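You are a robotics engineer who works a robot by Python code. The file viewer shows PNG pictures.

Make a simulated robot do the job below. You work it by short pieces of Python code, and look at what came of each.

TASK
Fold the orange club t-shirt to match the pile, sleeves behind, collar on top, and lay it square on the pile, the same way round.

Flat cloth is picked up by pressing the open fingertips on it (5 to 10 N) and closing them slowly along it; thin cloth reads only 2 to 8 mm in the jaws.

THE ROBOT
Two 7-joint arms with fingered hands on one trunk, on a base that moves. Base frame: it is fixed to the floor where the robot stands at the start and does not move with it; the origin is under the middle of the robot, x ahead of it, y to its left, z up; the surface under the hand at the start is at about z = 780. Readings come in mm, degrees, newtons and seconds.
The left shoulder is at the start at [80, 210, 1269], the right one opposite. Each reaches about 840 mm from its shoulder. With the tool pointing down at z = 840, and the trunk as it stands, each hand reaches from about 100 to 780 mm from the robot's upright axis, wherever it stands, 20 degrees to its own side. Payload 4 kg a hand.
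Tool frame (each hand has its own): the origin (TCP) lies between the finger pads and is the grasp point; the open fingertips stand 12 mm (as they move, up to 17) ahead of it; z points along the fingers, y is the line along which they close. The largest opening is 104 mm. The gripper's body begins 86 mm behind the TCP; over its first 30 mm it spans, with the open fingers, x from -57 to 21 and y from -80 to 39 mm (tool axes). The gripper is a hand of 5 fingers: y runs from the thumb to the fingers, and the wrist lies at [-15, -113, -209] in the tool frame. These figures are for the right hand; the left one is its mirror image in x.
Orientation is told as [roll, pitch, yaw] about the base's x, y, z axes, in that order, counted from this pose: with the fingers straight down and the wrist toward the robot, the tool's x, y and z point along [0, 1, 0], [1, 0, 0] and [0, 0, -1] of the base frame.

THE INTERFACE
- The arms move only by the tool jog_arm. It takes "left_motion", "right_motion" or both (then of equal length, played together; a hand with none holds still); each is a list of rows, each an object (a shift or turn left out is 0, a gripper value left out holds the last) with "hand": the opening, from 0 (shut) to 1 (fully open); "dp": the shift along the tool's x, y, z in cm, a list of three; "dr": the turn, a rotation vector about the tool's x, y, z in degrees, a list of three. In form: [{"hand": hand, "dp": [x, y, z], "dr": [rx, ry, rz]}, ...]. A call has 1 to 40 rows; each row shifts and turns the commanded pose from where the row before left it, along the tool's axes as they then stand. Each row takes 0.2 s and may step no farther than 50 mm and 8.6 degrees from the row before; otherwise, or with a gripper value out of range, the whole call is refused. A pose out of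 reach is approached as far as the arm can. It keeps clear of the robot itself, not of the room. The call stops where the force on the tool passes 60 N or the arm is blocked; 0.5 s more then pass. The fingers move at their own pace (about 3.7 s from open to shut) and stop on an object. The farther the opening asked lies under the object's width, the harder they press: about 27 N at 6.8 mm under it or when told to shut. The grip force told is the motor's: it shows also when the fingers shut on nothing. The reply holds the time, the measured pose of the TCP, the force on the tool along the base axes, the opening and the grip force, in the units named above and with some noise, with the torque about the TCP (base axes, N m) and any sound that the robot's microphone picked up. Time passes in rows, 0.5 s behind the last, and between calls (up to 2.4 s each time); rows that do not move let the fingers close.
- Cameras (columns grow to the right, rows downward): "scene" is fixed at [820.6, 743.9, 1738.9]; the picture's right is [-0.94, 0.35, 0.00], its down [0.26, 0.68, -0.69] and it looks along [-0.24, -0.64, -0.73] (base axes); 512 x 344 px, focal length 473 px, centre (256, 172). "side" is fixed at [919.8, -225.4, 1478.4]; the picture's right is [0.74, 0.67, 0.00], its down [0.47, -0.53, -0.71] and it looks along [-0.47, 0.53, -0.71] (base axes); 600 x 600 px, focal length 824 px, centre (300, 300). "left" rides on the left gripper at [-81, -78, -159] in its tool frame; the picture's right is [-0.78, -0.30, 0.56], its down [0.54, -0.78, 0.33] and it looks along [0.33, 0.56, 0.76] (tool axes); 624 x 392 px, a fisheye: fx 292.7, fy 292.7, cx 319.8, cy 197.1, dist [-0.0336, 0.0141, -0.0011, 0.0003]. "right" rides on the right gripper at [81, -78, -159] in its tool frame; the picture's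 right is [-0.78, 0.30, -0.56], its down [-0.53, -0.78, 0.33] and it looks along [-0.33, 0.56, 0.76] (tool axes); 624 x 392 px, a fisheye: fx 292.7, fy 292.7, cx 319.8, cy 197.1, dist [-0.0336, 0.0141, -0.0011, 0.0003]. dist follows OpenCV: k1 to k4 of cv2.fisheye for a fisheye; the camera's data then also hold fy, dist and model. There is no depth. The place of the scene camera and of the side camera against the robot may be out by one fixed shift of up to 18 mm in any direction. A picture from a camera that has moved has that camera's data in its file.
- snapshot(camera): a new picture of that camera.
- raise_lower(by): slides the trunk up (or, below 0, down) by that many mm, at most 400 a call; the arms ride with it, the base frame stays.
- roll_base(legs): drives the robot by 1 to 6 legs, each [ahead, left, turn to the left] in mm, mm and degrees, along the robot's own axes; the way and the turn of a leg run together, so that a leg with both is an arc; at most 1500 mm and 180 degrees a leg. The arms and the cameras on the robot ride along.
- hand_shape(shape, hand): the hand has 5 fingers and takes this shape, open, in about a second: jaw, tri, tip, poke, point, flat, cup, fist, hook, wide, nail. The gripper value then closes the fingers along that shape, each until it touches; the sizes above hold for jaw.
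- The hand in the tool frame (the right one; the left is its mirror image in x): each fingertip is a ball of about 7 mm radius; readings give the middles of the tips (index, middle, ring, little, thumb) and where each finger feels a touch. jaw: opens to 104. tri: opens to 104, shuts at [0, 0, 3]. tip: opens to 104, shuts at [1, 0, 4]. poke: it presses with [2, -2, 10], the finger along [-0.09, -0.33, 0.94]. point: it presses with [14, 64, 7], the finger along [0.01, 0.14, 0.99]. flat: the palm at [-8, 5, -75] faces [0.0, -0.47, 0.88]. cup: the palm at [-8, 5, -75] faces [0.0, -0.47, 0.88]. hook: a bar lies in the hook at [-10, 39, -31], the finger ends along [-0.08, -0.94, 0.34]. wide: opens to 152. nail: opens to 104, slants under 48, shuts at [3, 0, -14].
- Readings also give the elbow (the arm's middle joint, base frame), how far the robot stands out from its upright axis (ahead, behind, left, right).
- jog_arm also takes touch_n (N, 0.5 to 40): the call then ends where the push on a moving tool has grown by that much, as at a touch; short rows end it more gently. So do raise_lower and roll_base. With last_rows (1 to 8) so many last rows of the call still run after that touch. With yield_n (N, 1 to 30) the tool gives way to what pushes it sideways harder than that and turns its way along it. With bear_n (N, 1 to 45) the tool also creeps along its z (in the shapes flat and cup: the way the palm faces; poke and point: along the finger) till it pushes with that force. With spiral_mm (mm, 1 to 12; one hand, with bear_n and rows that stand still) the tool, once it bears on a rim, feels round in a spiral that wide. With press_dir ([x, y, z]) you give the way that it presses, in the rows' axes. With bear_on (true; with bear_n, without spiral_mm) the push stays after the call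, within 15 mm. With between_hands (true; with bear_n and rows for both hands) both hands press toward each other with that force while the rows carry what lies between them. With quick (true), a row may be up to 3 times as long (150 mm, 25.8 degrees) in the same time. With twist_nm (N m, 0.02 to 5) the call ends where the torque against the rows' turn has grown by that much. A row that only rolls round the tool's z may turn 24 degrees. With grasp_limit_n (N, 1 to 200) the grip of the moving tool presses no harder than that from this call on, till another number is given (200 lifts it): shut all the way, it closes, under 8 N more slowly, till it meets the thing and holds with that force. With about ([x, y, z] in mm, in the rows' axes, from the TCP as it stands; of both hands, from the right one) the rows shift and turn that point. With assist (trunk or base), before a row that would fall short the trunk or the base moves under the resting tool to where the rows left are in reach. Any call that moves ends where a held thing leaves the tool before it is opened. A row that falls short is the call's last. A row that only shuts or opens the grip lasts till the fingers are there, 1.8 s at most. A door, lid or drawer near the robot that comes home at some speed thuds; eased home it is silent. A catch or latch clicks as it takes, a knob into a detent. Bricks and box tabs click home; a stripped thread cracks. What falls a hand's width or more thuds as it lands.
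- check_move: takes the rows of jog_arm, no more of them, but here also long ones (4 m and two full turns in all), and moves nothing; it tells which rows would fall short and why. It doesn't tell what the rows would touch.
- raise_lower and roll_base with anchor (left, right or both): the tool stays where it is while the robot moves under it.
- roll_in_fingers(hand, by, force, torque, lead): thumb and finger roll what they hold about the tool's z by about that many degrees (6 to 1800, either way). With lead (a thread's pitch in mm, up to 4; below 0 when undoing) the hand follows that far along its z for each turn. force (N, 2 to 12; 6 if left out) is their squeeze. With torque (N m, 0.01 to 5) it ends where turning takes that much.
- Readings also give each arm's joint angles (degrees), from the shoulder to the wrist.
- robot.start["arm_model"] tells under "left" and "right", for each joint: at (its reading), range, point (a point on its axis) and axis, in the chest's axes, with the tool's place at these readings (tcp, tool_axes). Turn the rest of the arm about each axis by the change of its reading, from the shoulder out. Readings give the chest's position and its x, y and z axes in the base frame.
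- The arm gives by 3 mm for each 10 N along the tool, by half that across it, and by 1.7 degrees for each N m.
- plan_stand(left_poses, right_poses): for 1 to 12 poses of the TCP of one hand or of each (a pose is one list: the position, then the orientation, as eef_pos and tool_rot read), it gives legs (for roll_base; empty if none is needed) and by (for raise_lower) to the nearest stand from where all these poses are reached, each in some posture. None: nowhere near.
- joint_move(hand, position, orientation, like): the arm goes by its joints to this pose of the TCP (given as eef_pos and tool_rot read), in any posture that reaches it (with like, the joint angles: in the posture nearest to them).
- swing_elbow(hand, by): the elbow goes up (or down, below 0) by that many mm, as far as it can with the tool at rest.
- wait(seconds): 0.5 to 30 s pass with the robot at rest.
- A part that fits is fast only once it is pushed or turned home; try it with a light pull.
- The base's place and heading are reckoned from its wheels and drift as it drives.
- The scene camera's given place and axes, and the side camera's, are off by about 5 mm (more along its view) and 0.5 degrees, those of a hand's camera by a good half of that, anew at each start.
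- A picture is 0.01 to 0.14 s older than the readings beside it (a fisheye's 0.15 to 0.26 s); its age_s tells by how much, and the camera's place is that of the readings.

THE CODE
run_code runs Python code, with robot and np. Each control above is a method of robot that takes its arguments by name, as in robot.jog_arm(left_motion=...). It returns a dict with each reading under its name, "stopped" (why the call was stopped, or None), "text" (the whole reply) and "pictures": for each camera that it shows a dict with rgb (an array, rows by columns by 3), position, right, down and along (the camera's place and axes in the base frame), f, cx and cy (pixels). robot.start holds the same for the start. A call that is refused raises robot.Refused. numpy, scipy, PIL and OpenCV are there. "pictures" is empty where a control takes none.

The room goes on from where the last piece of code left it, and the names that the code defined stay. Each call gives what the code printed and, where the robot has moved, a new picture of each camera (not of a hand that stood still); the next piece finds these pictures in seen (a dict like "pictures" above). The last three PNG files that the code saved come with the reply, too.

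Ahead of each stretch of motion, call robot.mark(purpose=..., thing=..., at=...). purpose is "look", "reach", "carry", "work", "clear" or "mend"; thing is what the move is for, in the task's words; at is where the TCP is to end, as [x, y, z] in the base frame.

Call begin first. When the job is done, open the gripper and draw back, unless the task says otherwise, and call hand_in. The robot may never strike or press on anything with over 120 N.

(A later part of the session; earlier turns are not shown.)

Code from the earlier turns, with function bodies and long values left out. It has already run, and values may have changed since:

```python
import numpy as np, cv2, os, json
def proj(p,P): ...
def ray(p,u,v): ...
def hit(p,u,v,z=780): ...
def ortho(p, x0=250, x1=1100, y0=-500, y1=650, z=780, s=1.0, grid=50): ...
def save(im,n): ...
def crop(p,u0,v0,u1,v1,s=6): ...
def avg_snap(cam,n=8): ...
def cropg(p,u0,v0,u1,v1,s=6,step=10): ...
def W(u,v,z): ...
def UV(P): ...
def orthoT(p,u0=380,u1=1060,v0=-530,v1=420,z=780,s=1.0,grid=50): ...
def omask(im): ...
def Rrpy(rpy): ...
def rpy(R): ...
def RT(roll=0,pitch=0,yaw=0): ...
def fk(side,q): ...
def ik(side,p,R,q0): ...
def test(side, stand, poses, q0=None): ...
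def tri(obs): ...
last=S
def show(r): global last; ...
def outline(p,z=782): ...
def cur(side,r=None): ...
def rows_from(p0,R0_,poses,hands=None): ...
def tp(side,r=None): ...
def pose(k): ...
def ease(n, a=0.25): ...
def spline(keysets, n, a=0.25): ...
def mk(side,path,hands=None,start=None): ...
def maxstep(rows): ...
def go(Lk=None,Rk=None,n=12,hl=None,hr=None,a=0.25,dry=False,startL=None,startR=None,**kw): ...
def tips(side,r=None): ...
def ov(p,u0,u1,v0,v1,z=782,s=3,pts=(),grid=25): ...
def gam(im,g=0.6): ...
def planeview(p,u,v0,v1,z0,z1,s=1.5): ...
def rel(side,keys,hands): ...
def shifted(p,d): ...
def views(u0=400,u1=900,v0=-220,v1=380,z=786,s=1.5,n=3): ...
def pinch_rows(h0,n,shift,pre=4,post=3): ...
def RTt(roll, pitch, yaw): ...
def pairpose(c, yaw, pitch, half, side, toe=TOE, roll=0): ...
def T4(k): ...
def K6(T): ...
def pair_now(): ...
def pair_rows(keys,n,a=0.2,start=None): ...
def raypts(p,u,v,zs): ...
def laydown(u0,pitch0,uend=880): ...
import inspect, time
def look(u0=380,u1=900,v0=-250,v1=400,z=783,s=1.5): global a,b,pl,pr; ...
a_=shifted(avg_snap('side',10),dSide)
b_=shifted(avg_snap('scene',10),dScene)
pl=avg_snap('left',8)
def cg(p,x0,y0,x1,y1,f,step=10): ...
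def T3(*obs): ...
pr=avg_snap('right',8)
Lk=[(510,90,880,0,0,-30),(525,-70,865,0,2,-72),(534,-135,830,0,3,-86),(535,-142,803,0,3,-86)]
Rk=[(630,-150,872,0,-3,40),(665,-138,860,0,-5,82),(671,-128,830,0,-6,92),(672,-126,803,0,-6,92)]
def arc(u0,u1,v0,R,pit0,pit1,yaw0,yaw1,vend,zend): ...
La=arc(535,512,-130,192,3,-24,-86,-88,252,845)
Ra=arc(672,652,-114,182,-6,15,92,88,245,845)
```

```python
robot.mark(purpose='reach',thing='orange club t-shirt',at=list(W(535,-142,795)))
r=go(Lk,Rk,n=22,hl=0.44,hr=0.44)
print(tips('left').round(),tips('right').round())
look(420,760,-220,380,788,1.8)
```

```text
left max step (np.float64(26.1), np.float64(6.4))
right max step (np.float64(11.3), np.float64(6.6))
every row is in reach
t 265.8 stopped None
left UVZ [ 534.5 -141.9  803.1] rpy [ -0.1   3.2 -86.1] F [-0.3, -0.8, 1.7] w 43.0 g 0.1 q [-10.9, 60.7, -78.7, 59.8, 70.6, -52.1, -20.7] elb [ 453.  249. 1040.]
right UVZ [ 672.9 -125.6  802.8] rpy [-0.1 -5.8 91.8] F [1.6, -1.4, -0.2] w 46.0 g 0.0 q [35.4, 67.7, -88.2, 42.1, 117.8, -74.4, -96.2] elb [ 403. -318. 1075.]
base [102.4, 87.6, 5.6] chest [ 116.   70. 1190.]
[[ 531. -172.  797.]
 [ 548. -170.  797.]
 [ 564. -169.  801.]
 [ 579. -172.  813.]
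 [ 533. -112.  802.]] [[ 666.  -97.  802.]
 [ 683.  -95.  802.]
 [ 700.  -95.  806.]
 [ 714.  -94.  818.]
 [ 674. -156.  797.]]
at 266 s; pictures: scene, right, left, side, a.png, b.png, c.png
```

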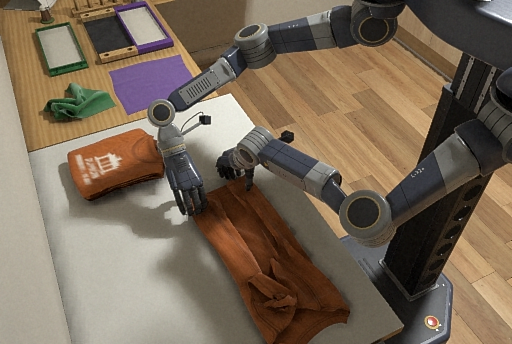

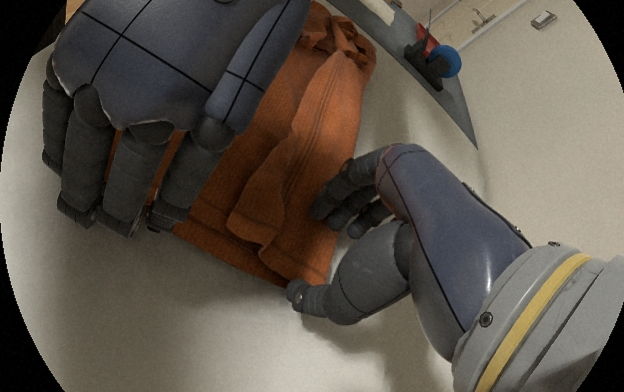

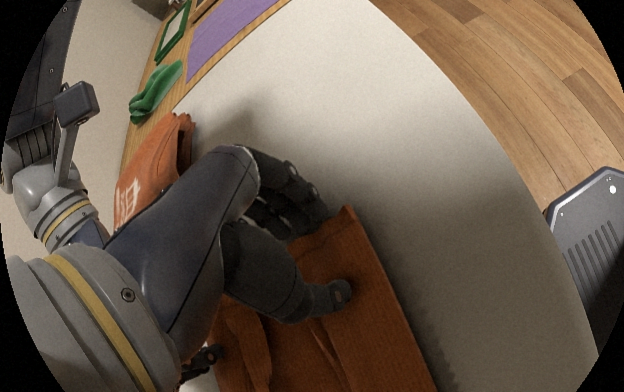

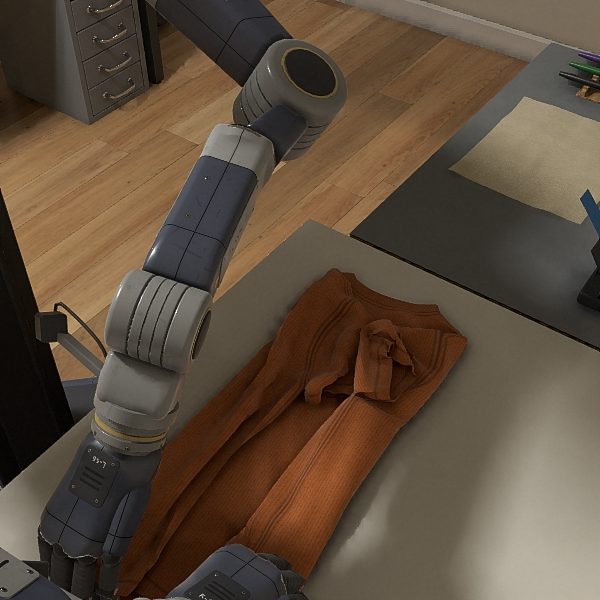

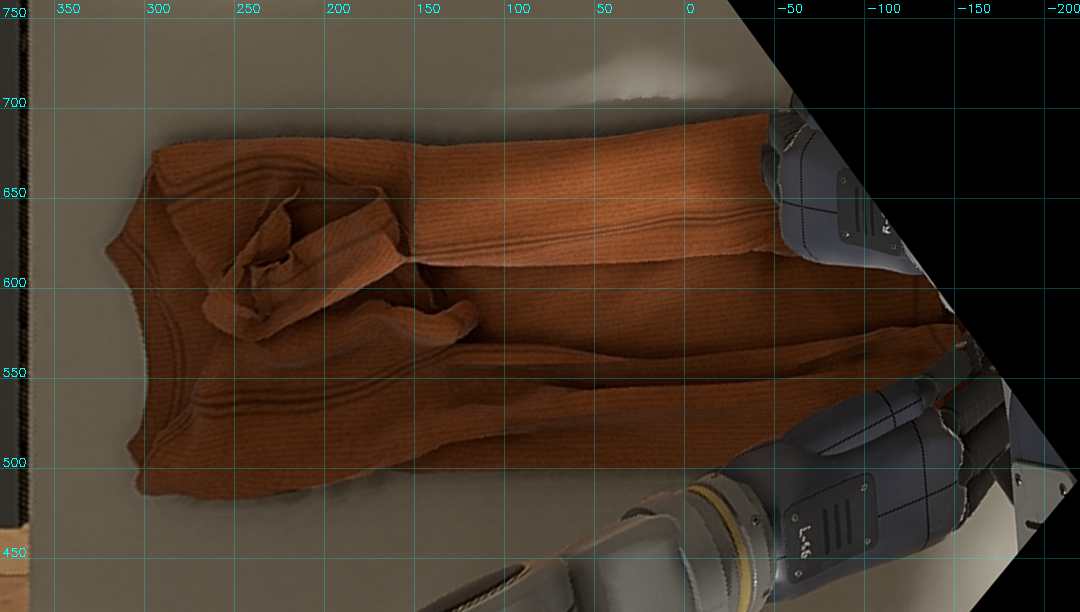

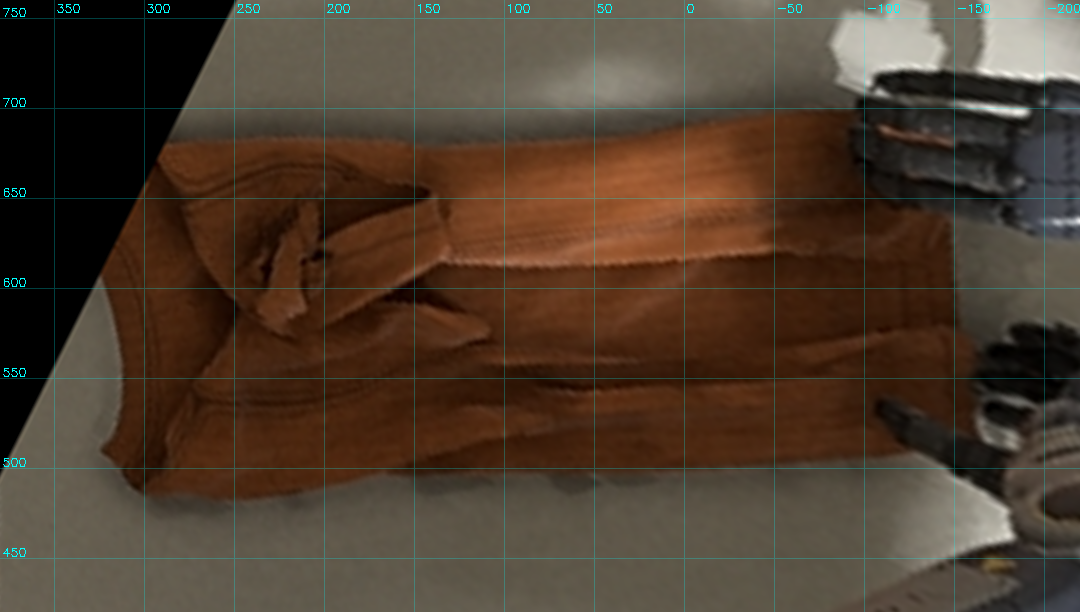

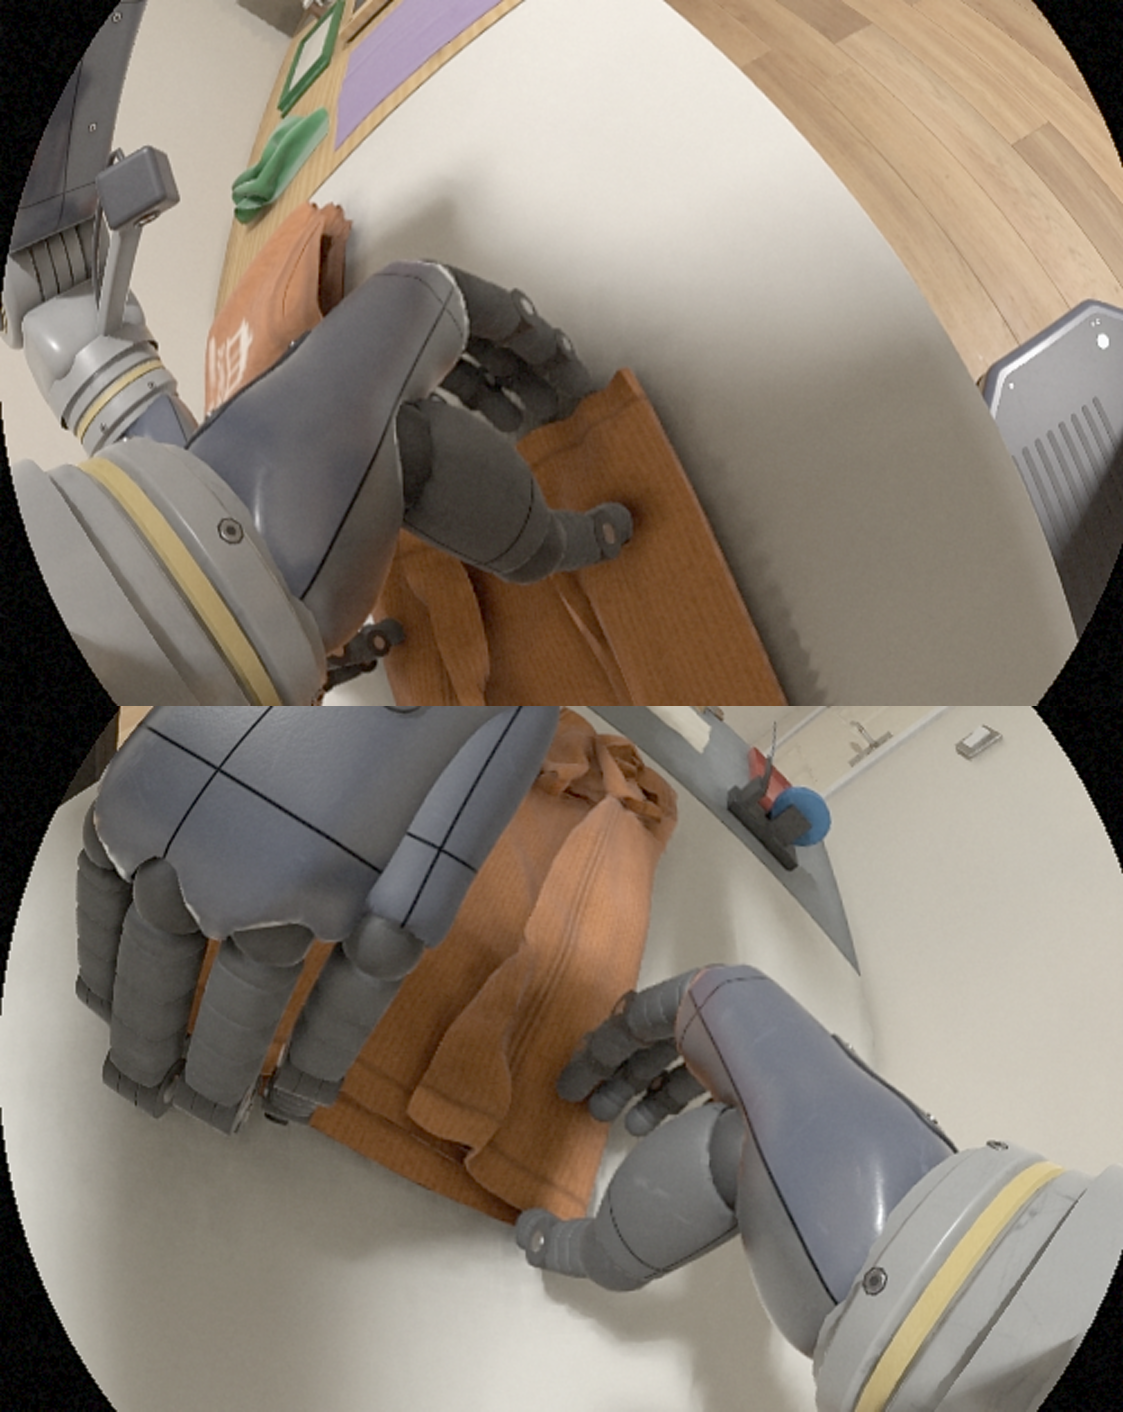

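```python
L=[{'hand':0.44,'dp':[0,0,0.3]}]+pinch_rows(0.44,9,-8,pre=4,post=3)
R=[{'hand':0.44,'dp':[0,0,0.3]}]+pinch_rows(0.44,9,8,pre=4,post=3)
r=robot.jog_arm(left_motion=L,right_motion=R,bear_n=7);show(r)
print(r['left_fingertips'],r['right_fingertips'])
robot.mark(purpose='work',thing='orange club t-shirt',at=list(W(512,258,825)))
l0,r0_=tp('left'),tp('right')
r=go([l0+[-1,8,35,0,0,0]],[r0_+[-1,8,35,0,0,0]],n=6)
print(r['left_fingertips'],r['right_fingertips'])
look(420,760,-220,380,788,1.8)
```

```text
t 272.2 stopped None
left UVZ [ 533.8 -134.7  791.5] rpy [ -0.1   2.9 -86.1] F [1.8, -2.0, 7.9] w 13.1 g 13.5 q [-9.8, 58.8, -78.8, 59.8, 70.0, -51.0, -22.2] elb [ 449.  255. 1031.]
right UVZ [ 672.2 -115.5  791.7] rpy [-0.3 -6.1 91.7] F [1.0, -2.2, 7.1] w 13.1 g 13.7 q [34.0, 65.9, -87.2, 40.9, 116.7, -73.4, -96.7] elb [ 404. -310. 1067.]
base [102.4, 87.6, 5.6] chest [ 114.   71. 1190.]
[[-6.2, 13.0, 3.0], [9.9, 13.3, 2.9], [27.6, 11.1, 0.4], [43.8, 13.1, -12.6], [-1.2, -4.0, 0.7]] [[5.9, 12.5, 3.0], [-11.1, 14.1, 3.2], [-27.0, 10.0, -0.2], [-42.1, 12.2, -11.8], [0.9, -6.1, 1.1]]
left max step (np.float64(7.2), np.float64(0.0))
right max step (np.float64(7.2), np.float64(0.0))
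every row is in reach
t 273.9 stopped None
left UVZ [ 532.8 -125.4  823.2] rpy [ -0.1   3.2 -86.1] F [-0.7, -2.1, -2.3] w 12.4 g 14.0 q [-6.8, 60.8, -78.1, 65.8, 69.1, -55.5, -18.9] elb [ 455.  268. 1040.]
right UVZ [ 671.4 -108.2  822.6] rpy [-0.1 -5.8 91.7] F [1.1, -0.3, -0.7] w 12.0 g 14.2 q [35.9, 68.4, -86.4, 47.1, 115.4, -74.0, -91.0] elb [ 402. -320. 1078.]
base [102.4, 87.6, 5.6] chest [ 116.   70. 1190.]
[[-6.2, 13.0, 3.0], [10.6, 12.7, 2.2], [27.3, 9.7, -0.6], [43.5, 11.5, -11.8], [0.2, -3.4, 0.0]] [[6.2, 13.0, 3.1], [-11.1, 14.1, 3.2], [-27.0, 10.0, -0.2], [-41.8, 11.2, -12.8], [1.5, -5.2, 0.8]]
at 274 s; pictures: scene, right, left, side, a.png, b.png, c.png
```

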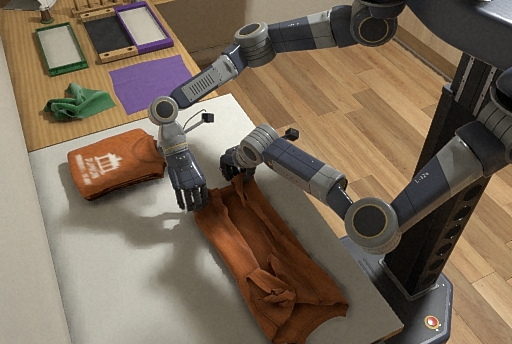

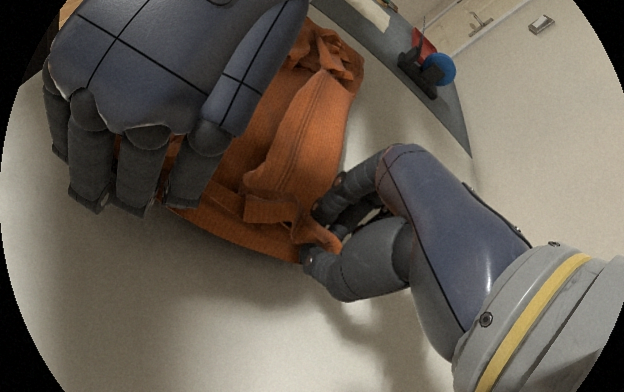

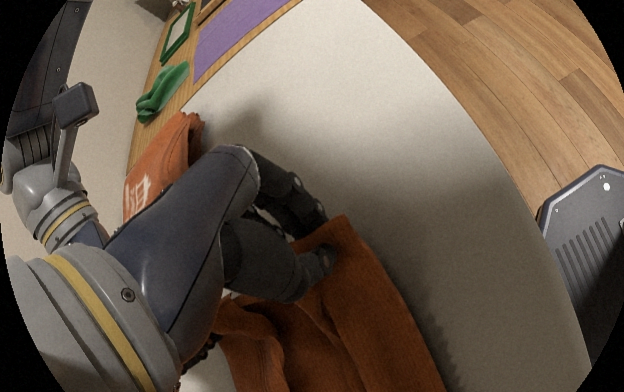

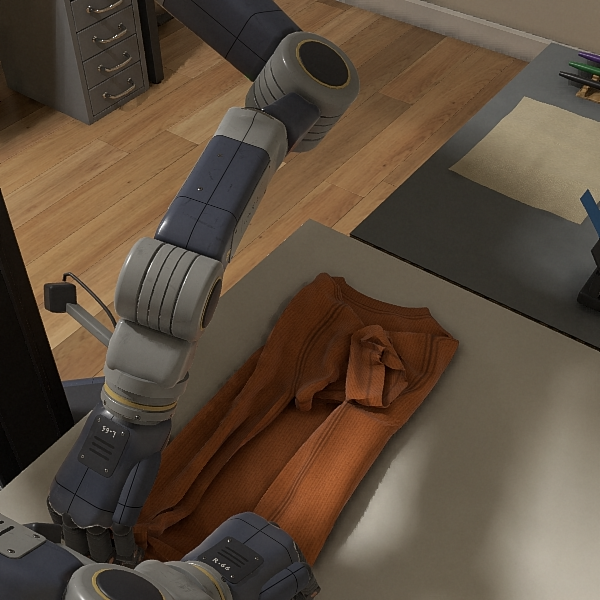

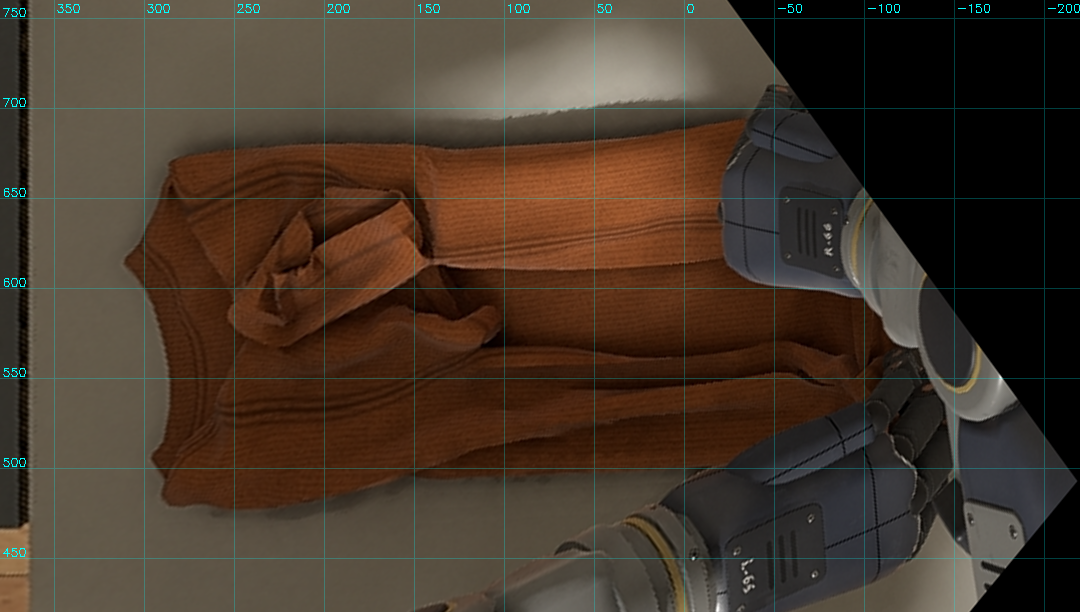

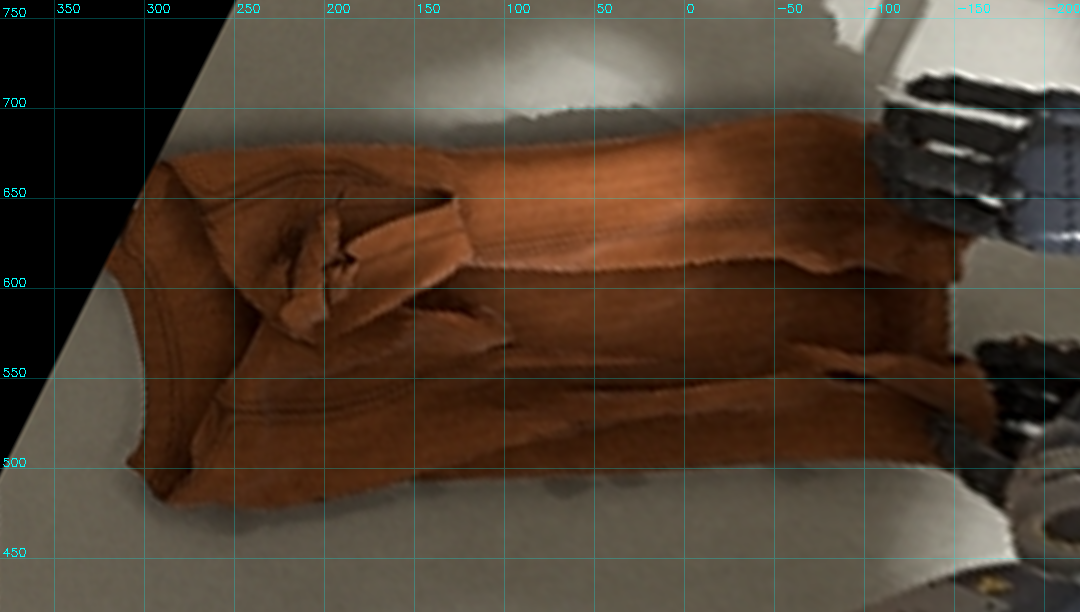

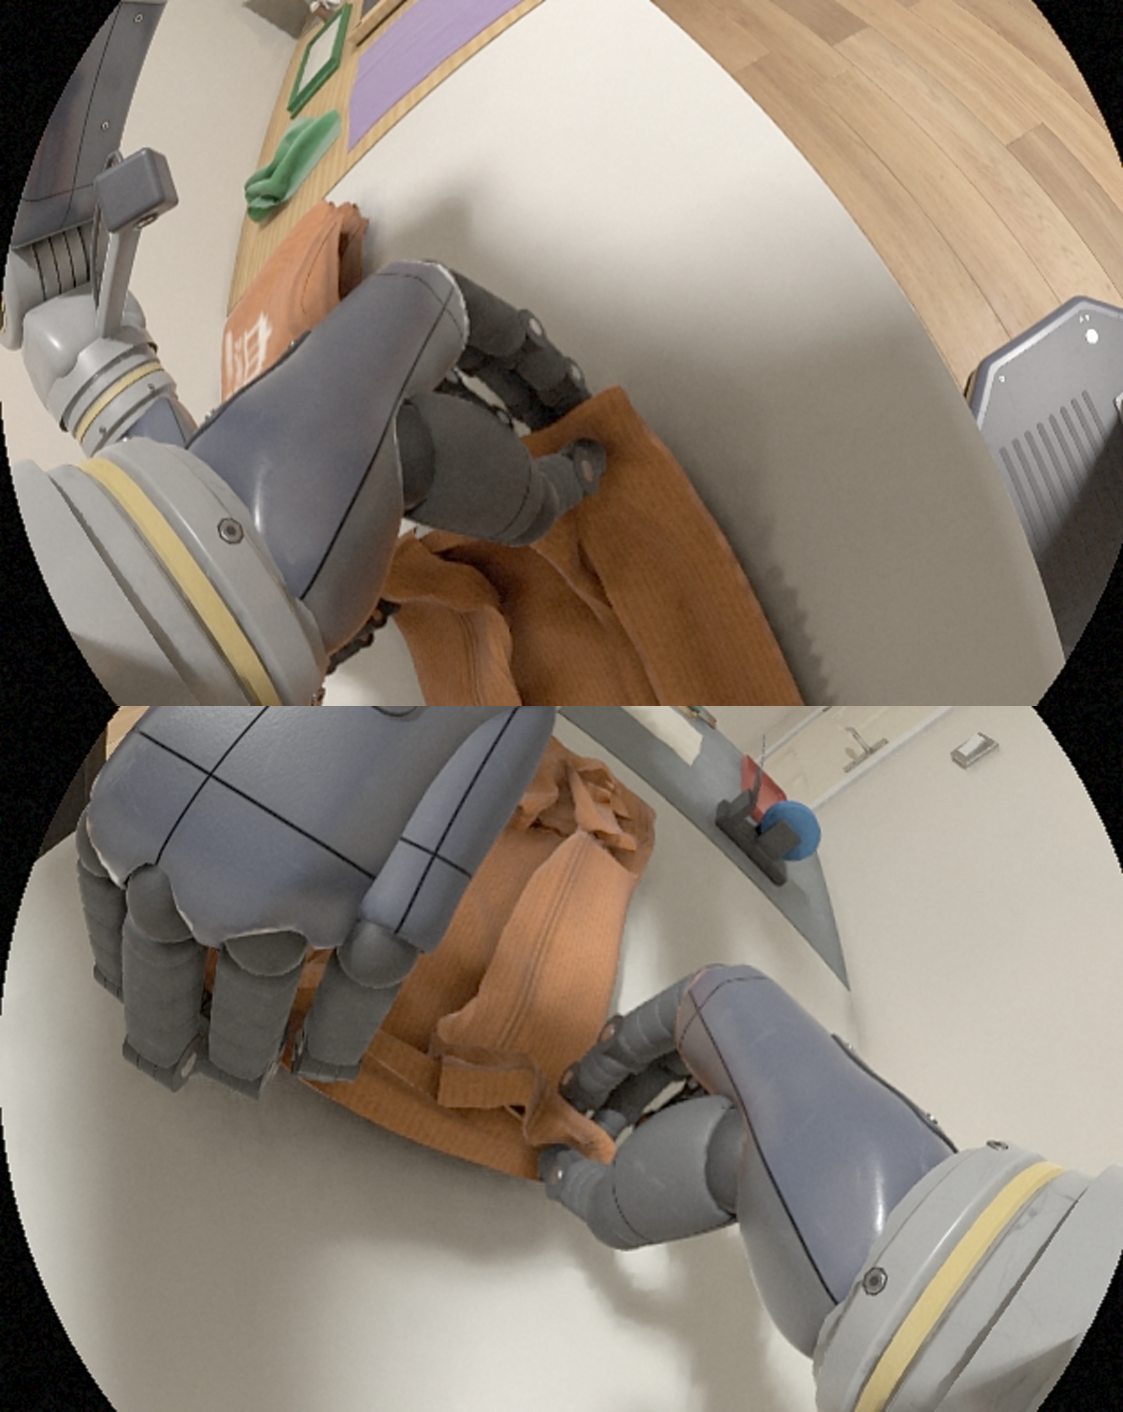

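```python
r=go([(530,-75,918,0,-3,-86),(520,67,978,0,-10,-87)],[(668,-62,908,0,-4,91),(658,67,962,0,-1,90)],n=14)
print(r['left_fingertips'],r['right_fingertips'])
look(420,760,-220,380,788,1.8)
```

```text
left max step (np.float64(24.6), np.float64(1.3))
right max step (np.float64(22.3), np.float64(0.5))
every row is in reach
t 277.5 stopped None
left UVZ [519.7  68.8 977.7] rpy [  0.  -10.2 -86.9] F [2.1, -2.6, -0.8] w 12.4 g 14.0 q [37.9, 60.0, -70.2, 104.5, 86.4, -72.7, -29.5] elb [ 386.  452. 1034.]
right UVZ [656.6  68.6 962.2] rpy [-0.2 -1.5 90.2] F [0.0, 0.2, 0.3] w 12.0 g 14.0 q [21.2, 84.8, -85.9, 64.6, 113.4, -66.2, -53.7] elb [ 461. -268. 1161.]
base [102.4, 87.6, 5.6] chest [ 116.   72. 1190.]
[[-6.2, 13.0, 3.0], [10.6, 12.7, 2.2], [27.3, 9.7, -0.6], [43.5, 11.5, -11.8], [0.2, -3.4, 0.0]] [[6.2, 13.0, 3.1], [-11.1, 14.1, 3.2], [-27.0, 10.0, -0.2], [-41.8, 11.2, -12.8], [1.5, -5.2, 0.8]]
at 278 s; pictures: scene, right, left, side, a.png, b.png, c.png
```

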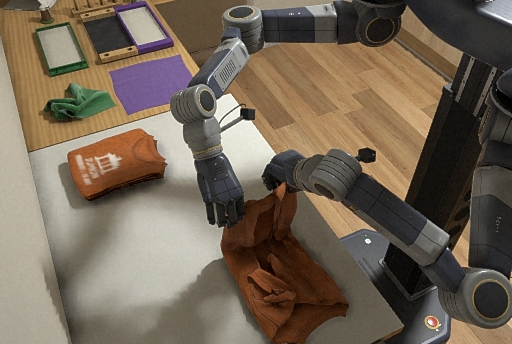

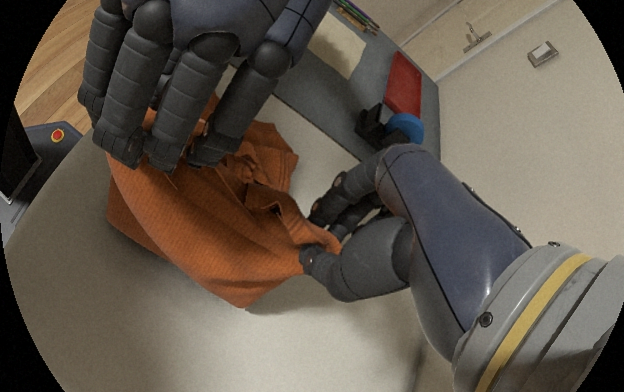

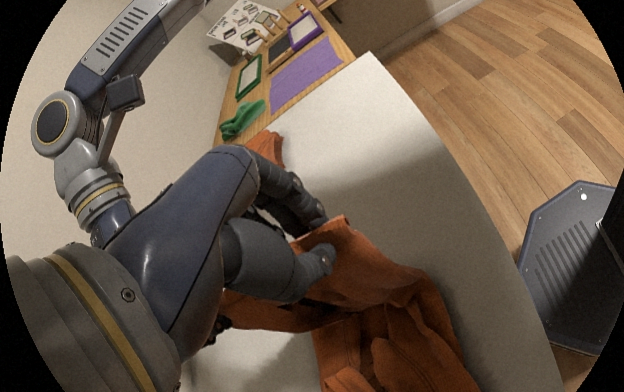

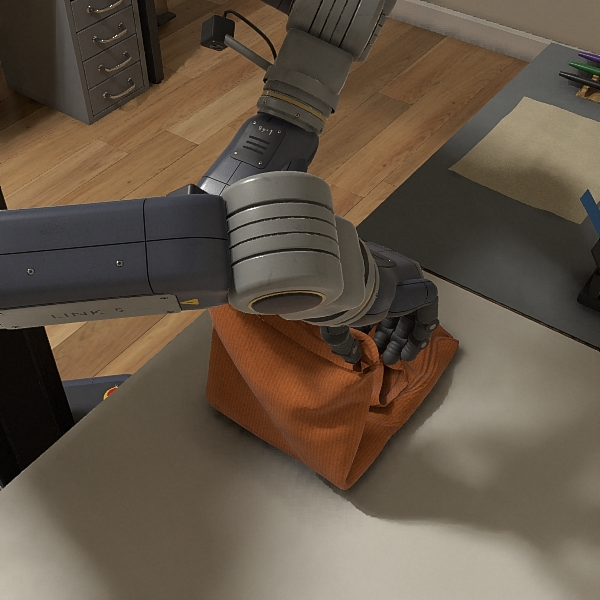

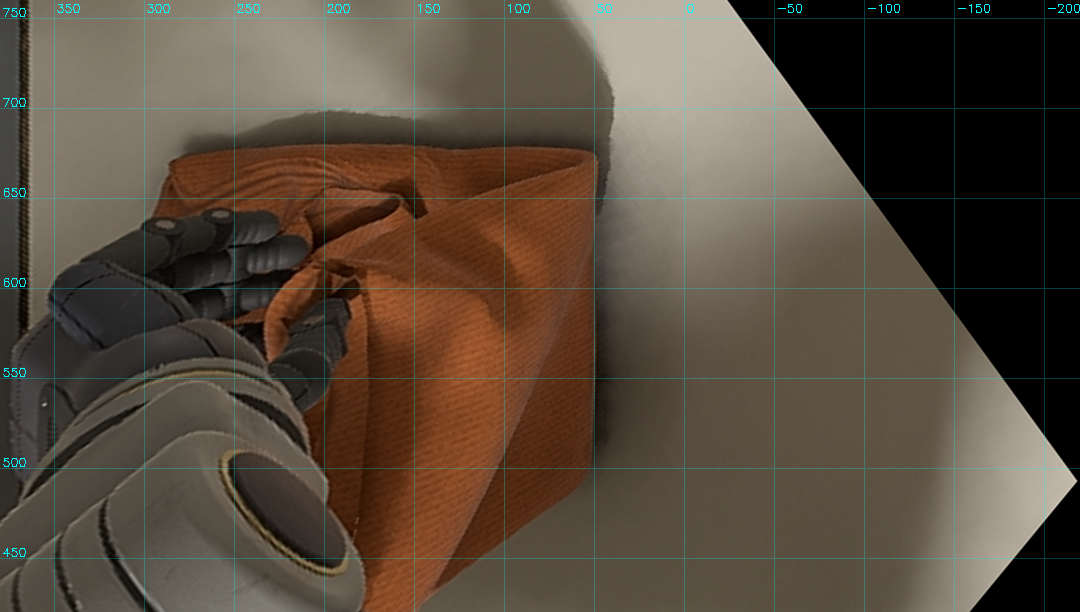

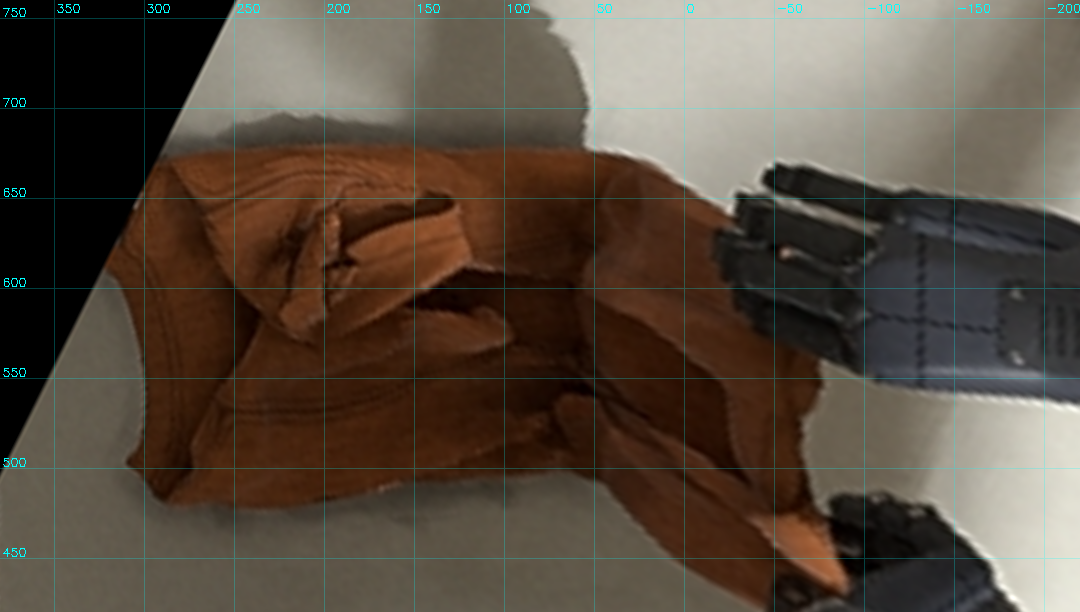

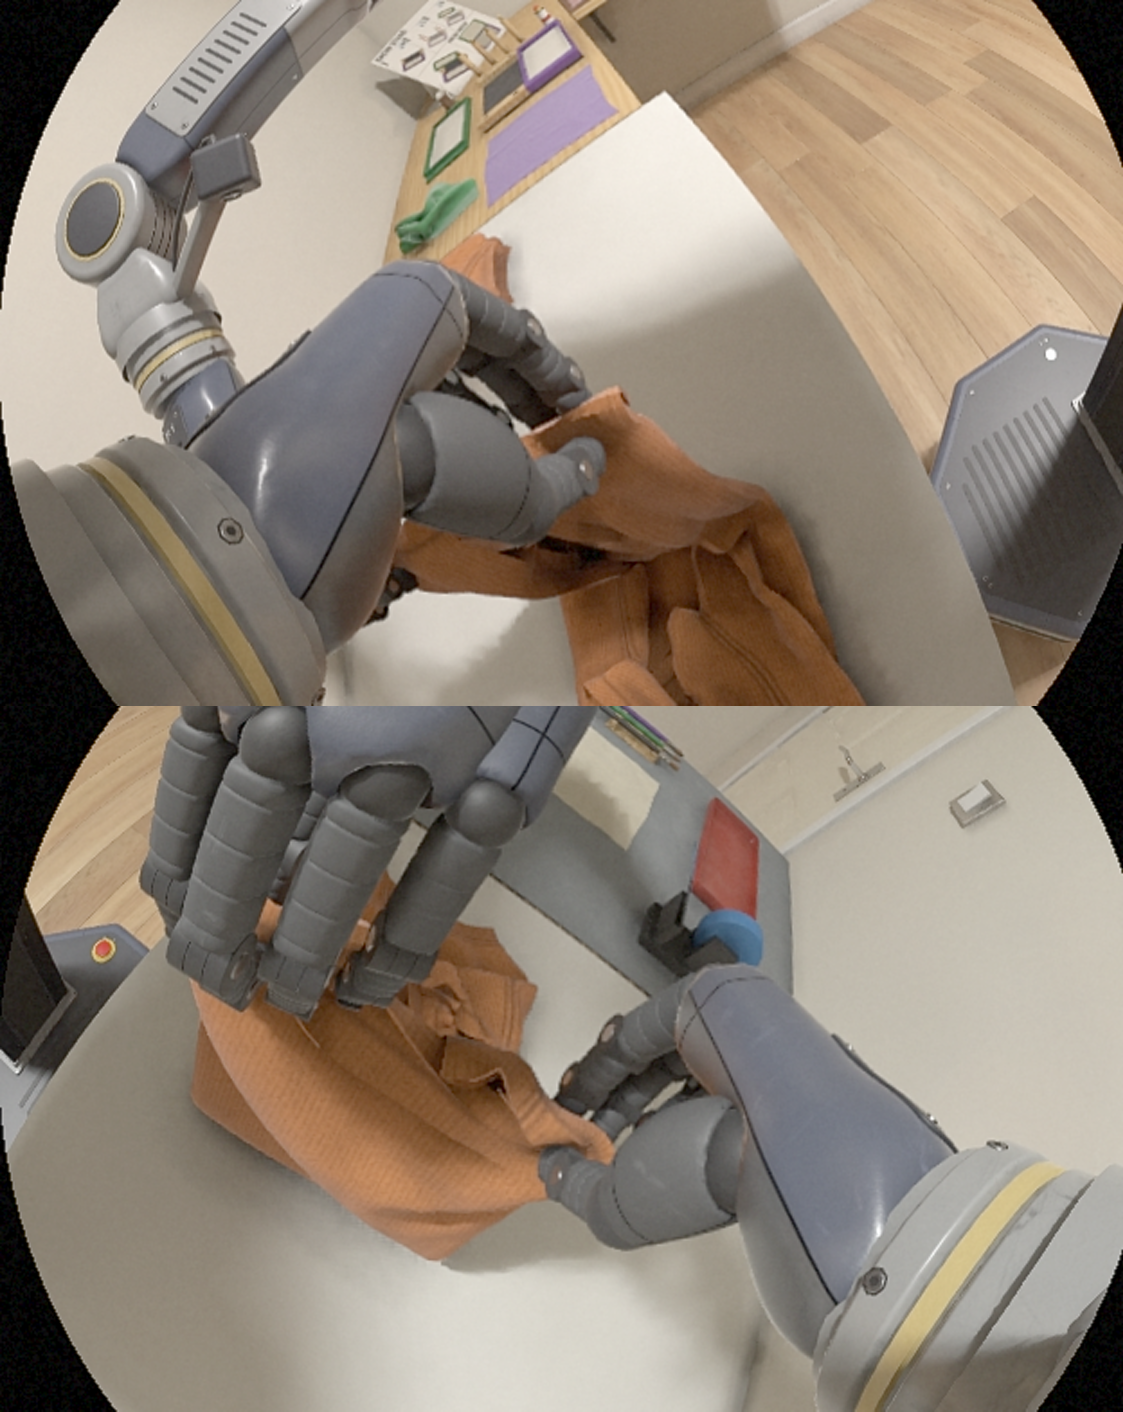

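```python
r=go([(511,195,925,0,-17,-88),(505,250,832,0,-24,-88)],[(652,188,915,0,1,89),(648,242,830,0,3,88)],n=14)
print(r['left_fingertips'],r['right_fingertips'])
look(420,760,-20,380,795,2.5)
```

```text
left max step (np.float64(22.7), np.float64(1.4))
right max step (np.float64(21.3), np.float64(0.4))
every row is in reach
t 281.6 stopped None
left UVZ [505.8 249.6 832.2] rpy [ -0.1 -23.7 -88.1] F [1.7, -4.0, 1.7] w 10.8 g 13.6 q [77.7, 36.9, -79.2, 86.0, 96.7, -88.4, -85.5] elb [214. 458. 947.]
right UVZ [647.4 240.2 828.6] rpy [ 0.   3.4 88.1] F [-0.4, 0.7, -1.6] w 12.0 g 13.6 q [-13.1, 74.9, -91.3, 34.9, 108.3, -52.6, -51.0] elb [ 478.  -96. 1111.]
base [102.4, 87.6, 5.6] chest [ 115.   73. 1189.]
[[-6.3, 12.5, 3.7], [10.6, 12.7, 2.2], [28.0, 8.7, 1.2], [43.5, 11.0, -11.7], [-1.0, -3.8, -0.2]] [[6.2, 13.0, 3.1], [-10.8, 12.9, 2.5], [-27.0, 10.0, -0.2], [-41.8, 11.2, -12.8], [1.5, -5.2, 0.8]]
at 282 s; pictures: scene, right, left, side, a.png, b.png, c.png
```

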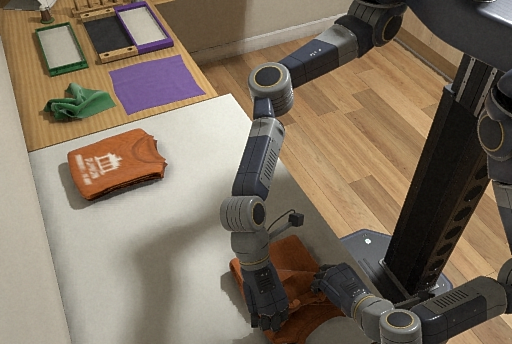

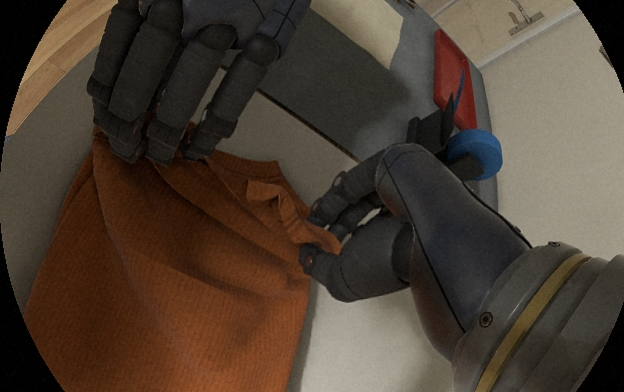

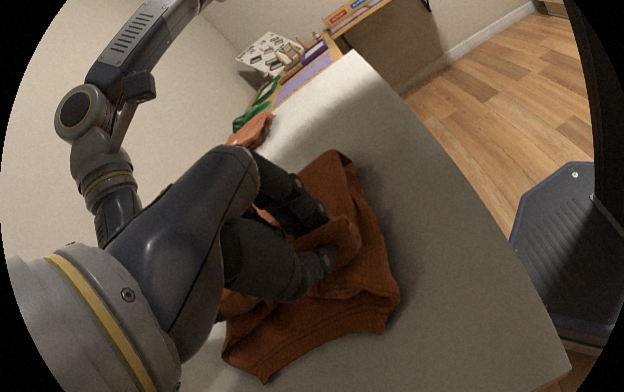

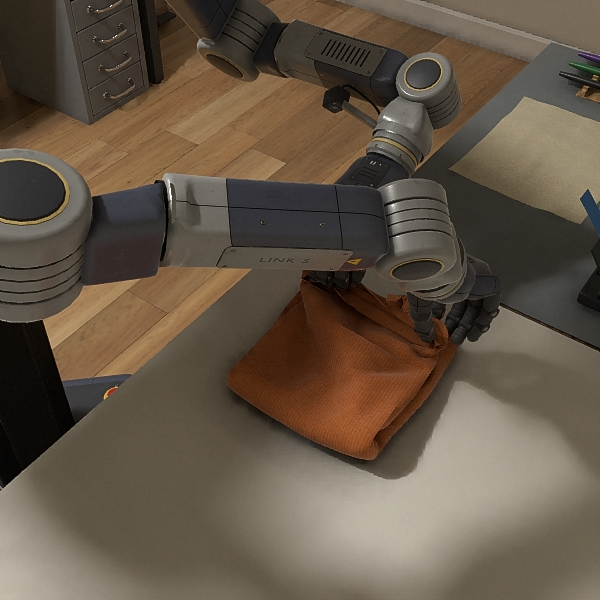

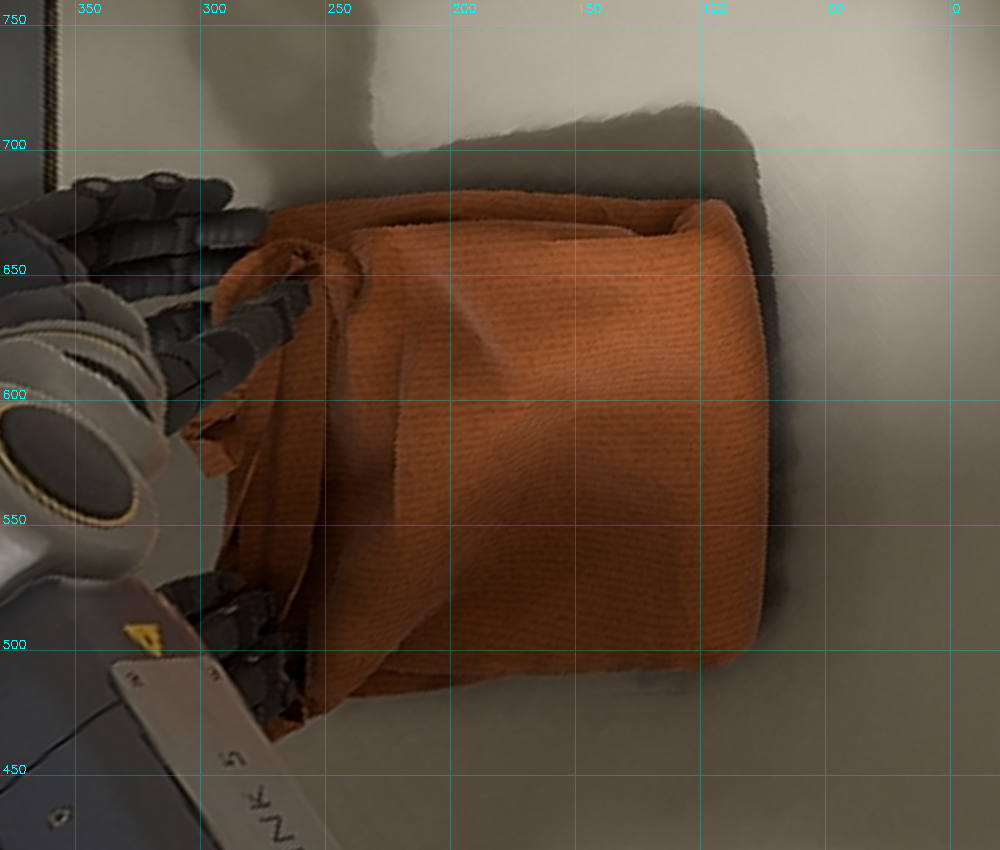

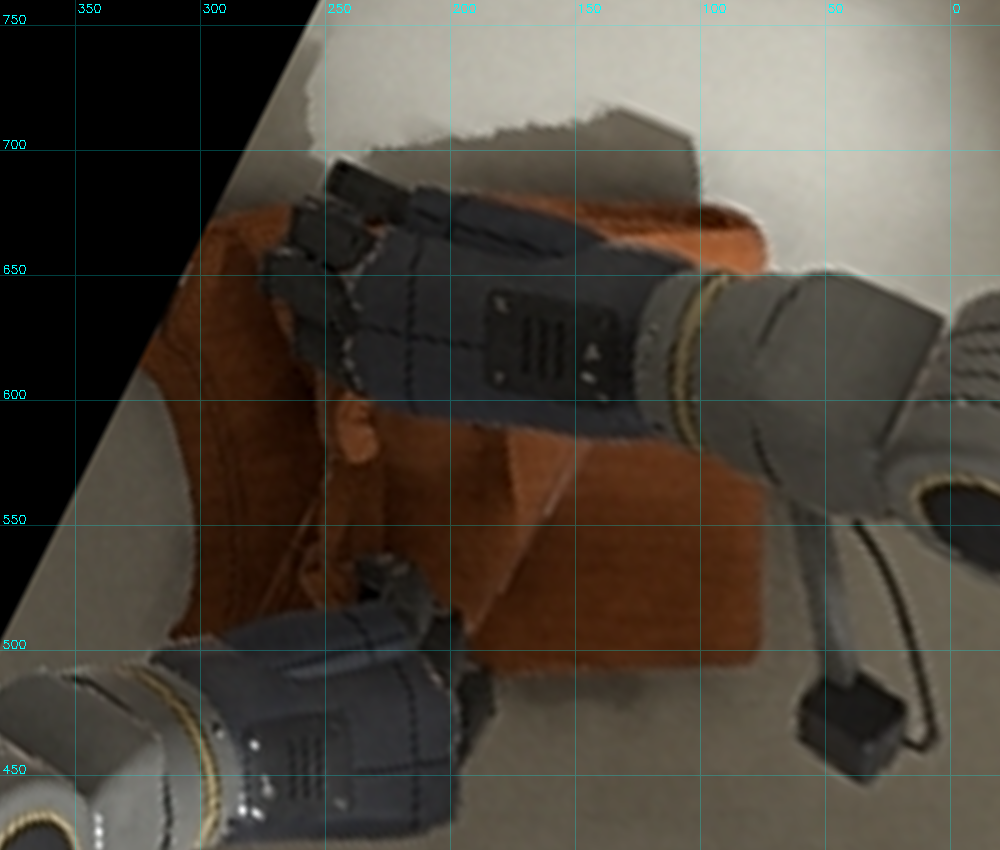

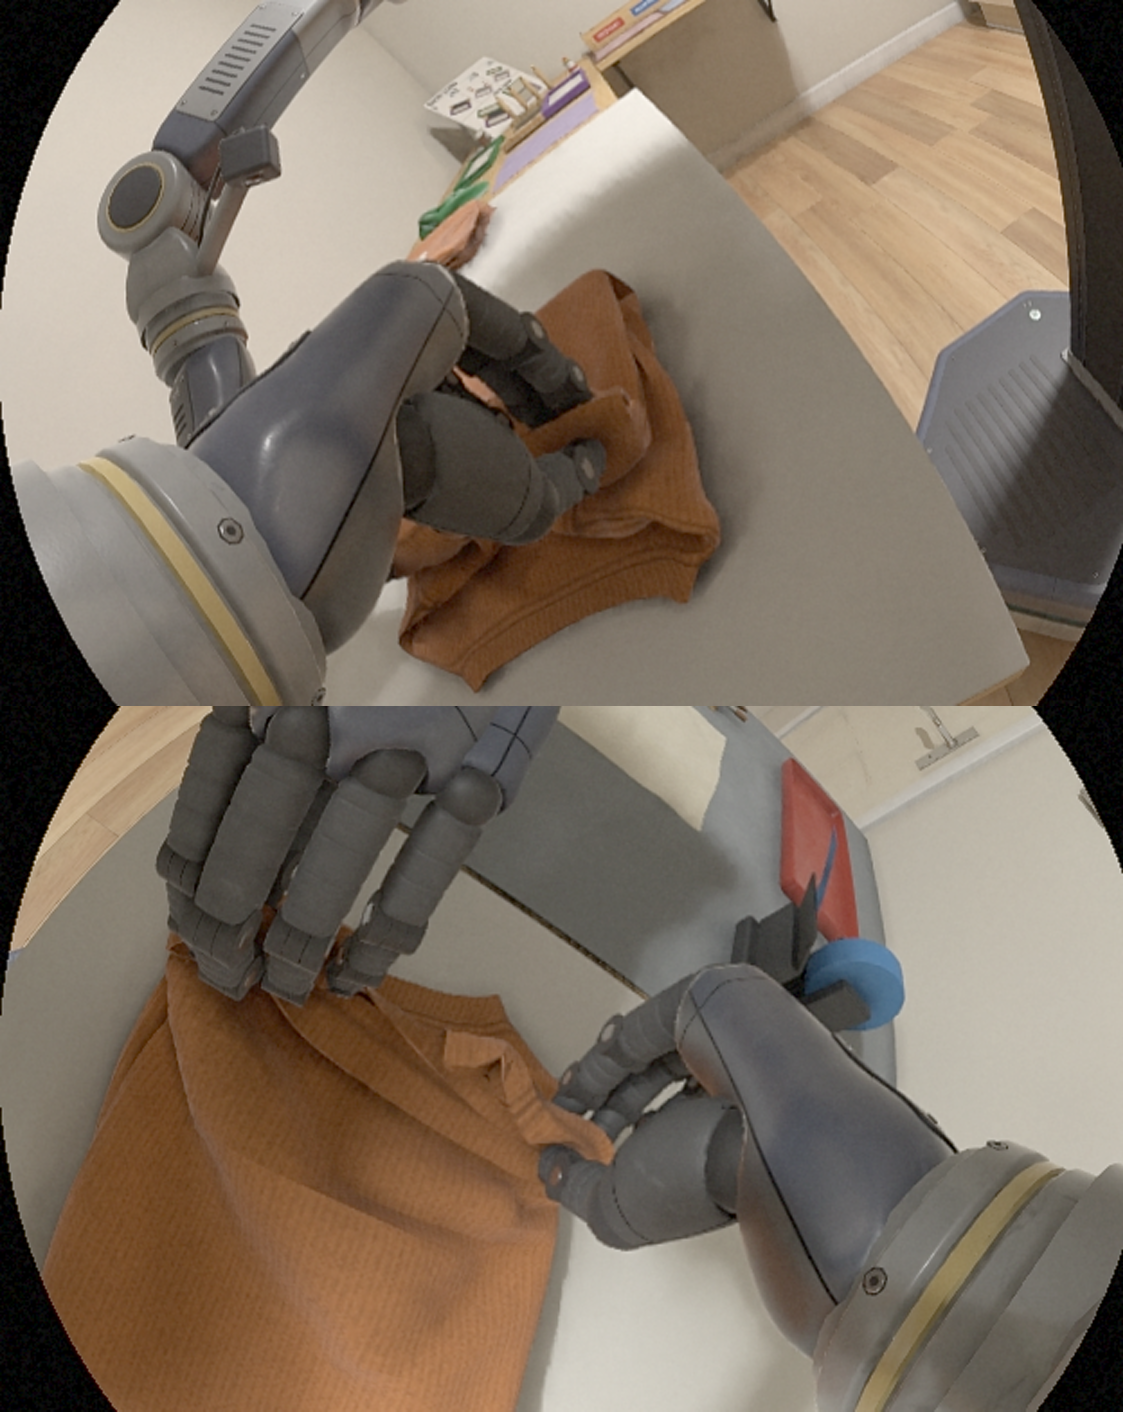

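```python
l0,r0_=tp('left'),tp('right')
hands=[0,0,0,0.16,0.22,0.28,0.34,0.38,0.38,0.38,0.38,0.38,0.38,0.38,0.38]
PL=[(505,254,829,0,-24,-88),(505,260,825,0,-24,-88),(505,264,822,0,-24,-88),(505,266,822,0,-24,-88),(505,269,822,0,-23,-88),(505,273,822,0,-21,-88),(505,279,821,0,-18,-88),(505,287,820,0,-15,-88),(505,298,819,0,-12,-88),(505,311,818,0,-9,-88),(505,324,818,0,-6,-87),(505,333,826,0,-4,-85),(505,336,844,0,-3,-80),(505,332,864,0,-3,-74),(505,326,876,0,-3,-68)]
PR=[(648,245,826,0,3,88),(648,252,822,0,2,88),(648,256,819,0,1,88),(648,258,819,0,0,88),(648,261,818,0,-1,88),(648,265,818,0,-2,88),(648,271,818,0,-3,88),(648,279,818,0,-4,88),(648,290,818,0,-6,88),(648,303,818,0,-8,88),(647,315,819,0,-10,88),(646,322,828,0,-11,88),(645,322,846,0,-12,88),(645,314,866,0,-12,88),(645,304,878,0,-12,88)]
L=mk('left',PL,hands);R=mk('right',PR,hands)
c=robot.check_move(left_motion=L,right_motion=R)['text'];print(c)
```

```text
every row is in reach
left fingertips at the last pose, as now bent (base frame): [[469.0, 361.0, 872.0], [484.0, 369.0, 873.0], [497.0, 381.0, 875.0], [511.0, 387.0, 888.0], [466.0, 379.0, 875.0]]
right fingertips at the last pose, as now bent (base frame): [[603.0, 381.0, 877.0], [620.0, 383.0, 877.0], [637.0, 380.0, 879.0], [652.0, 380.0, 891.0], [610.0, 364.0, 875.0]]
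at 282 s; pictures: scene, side
```

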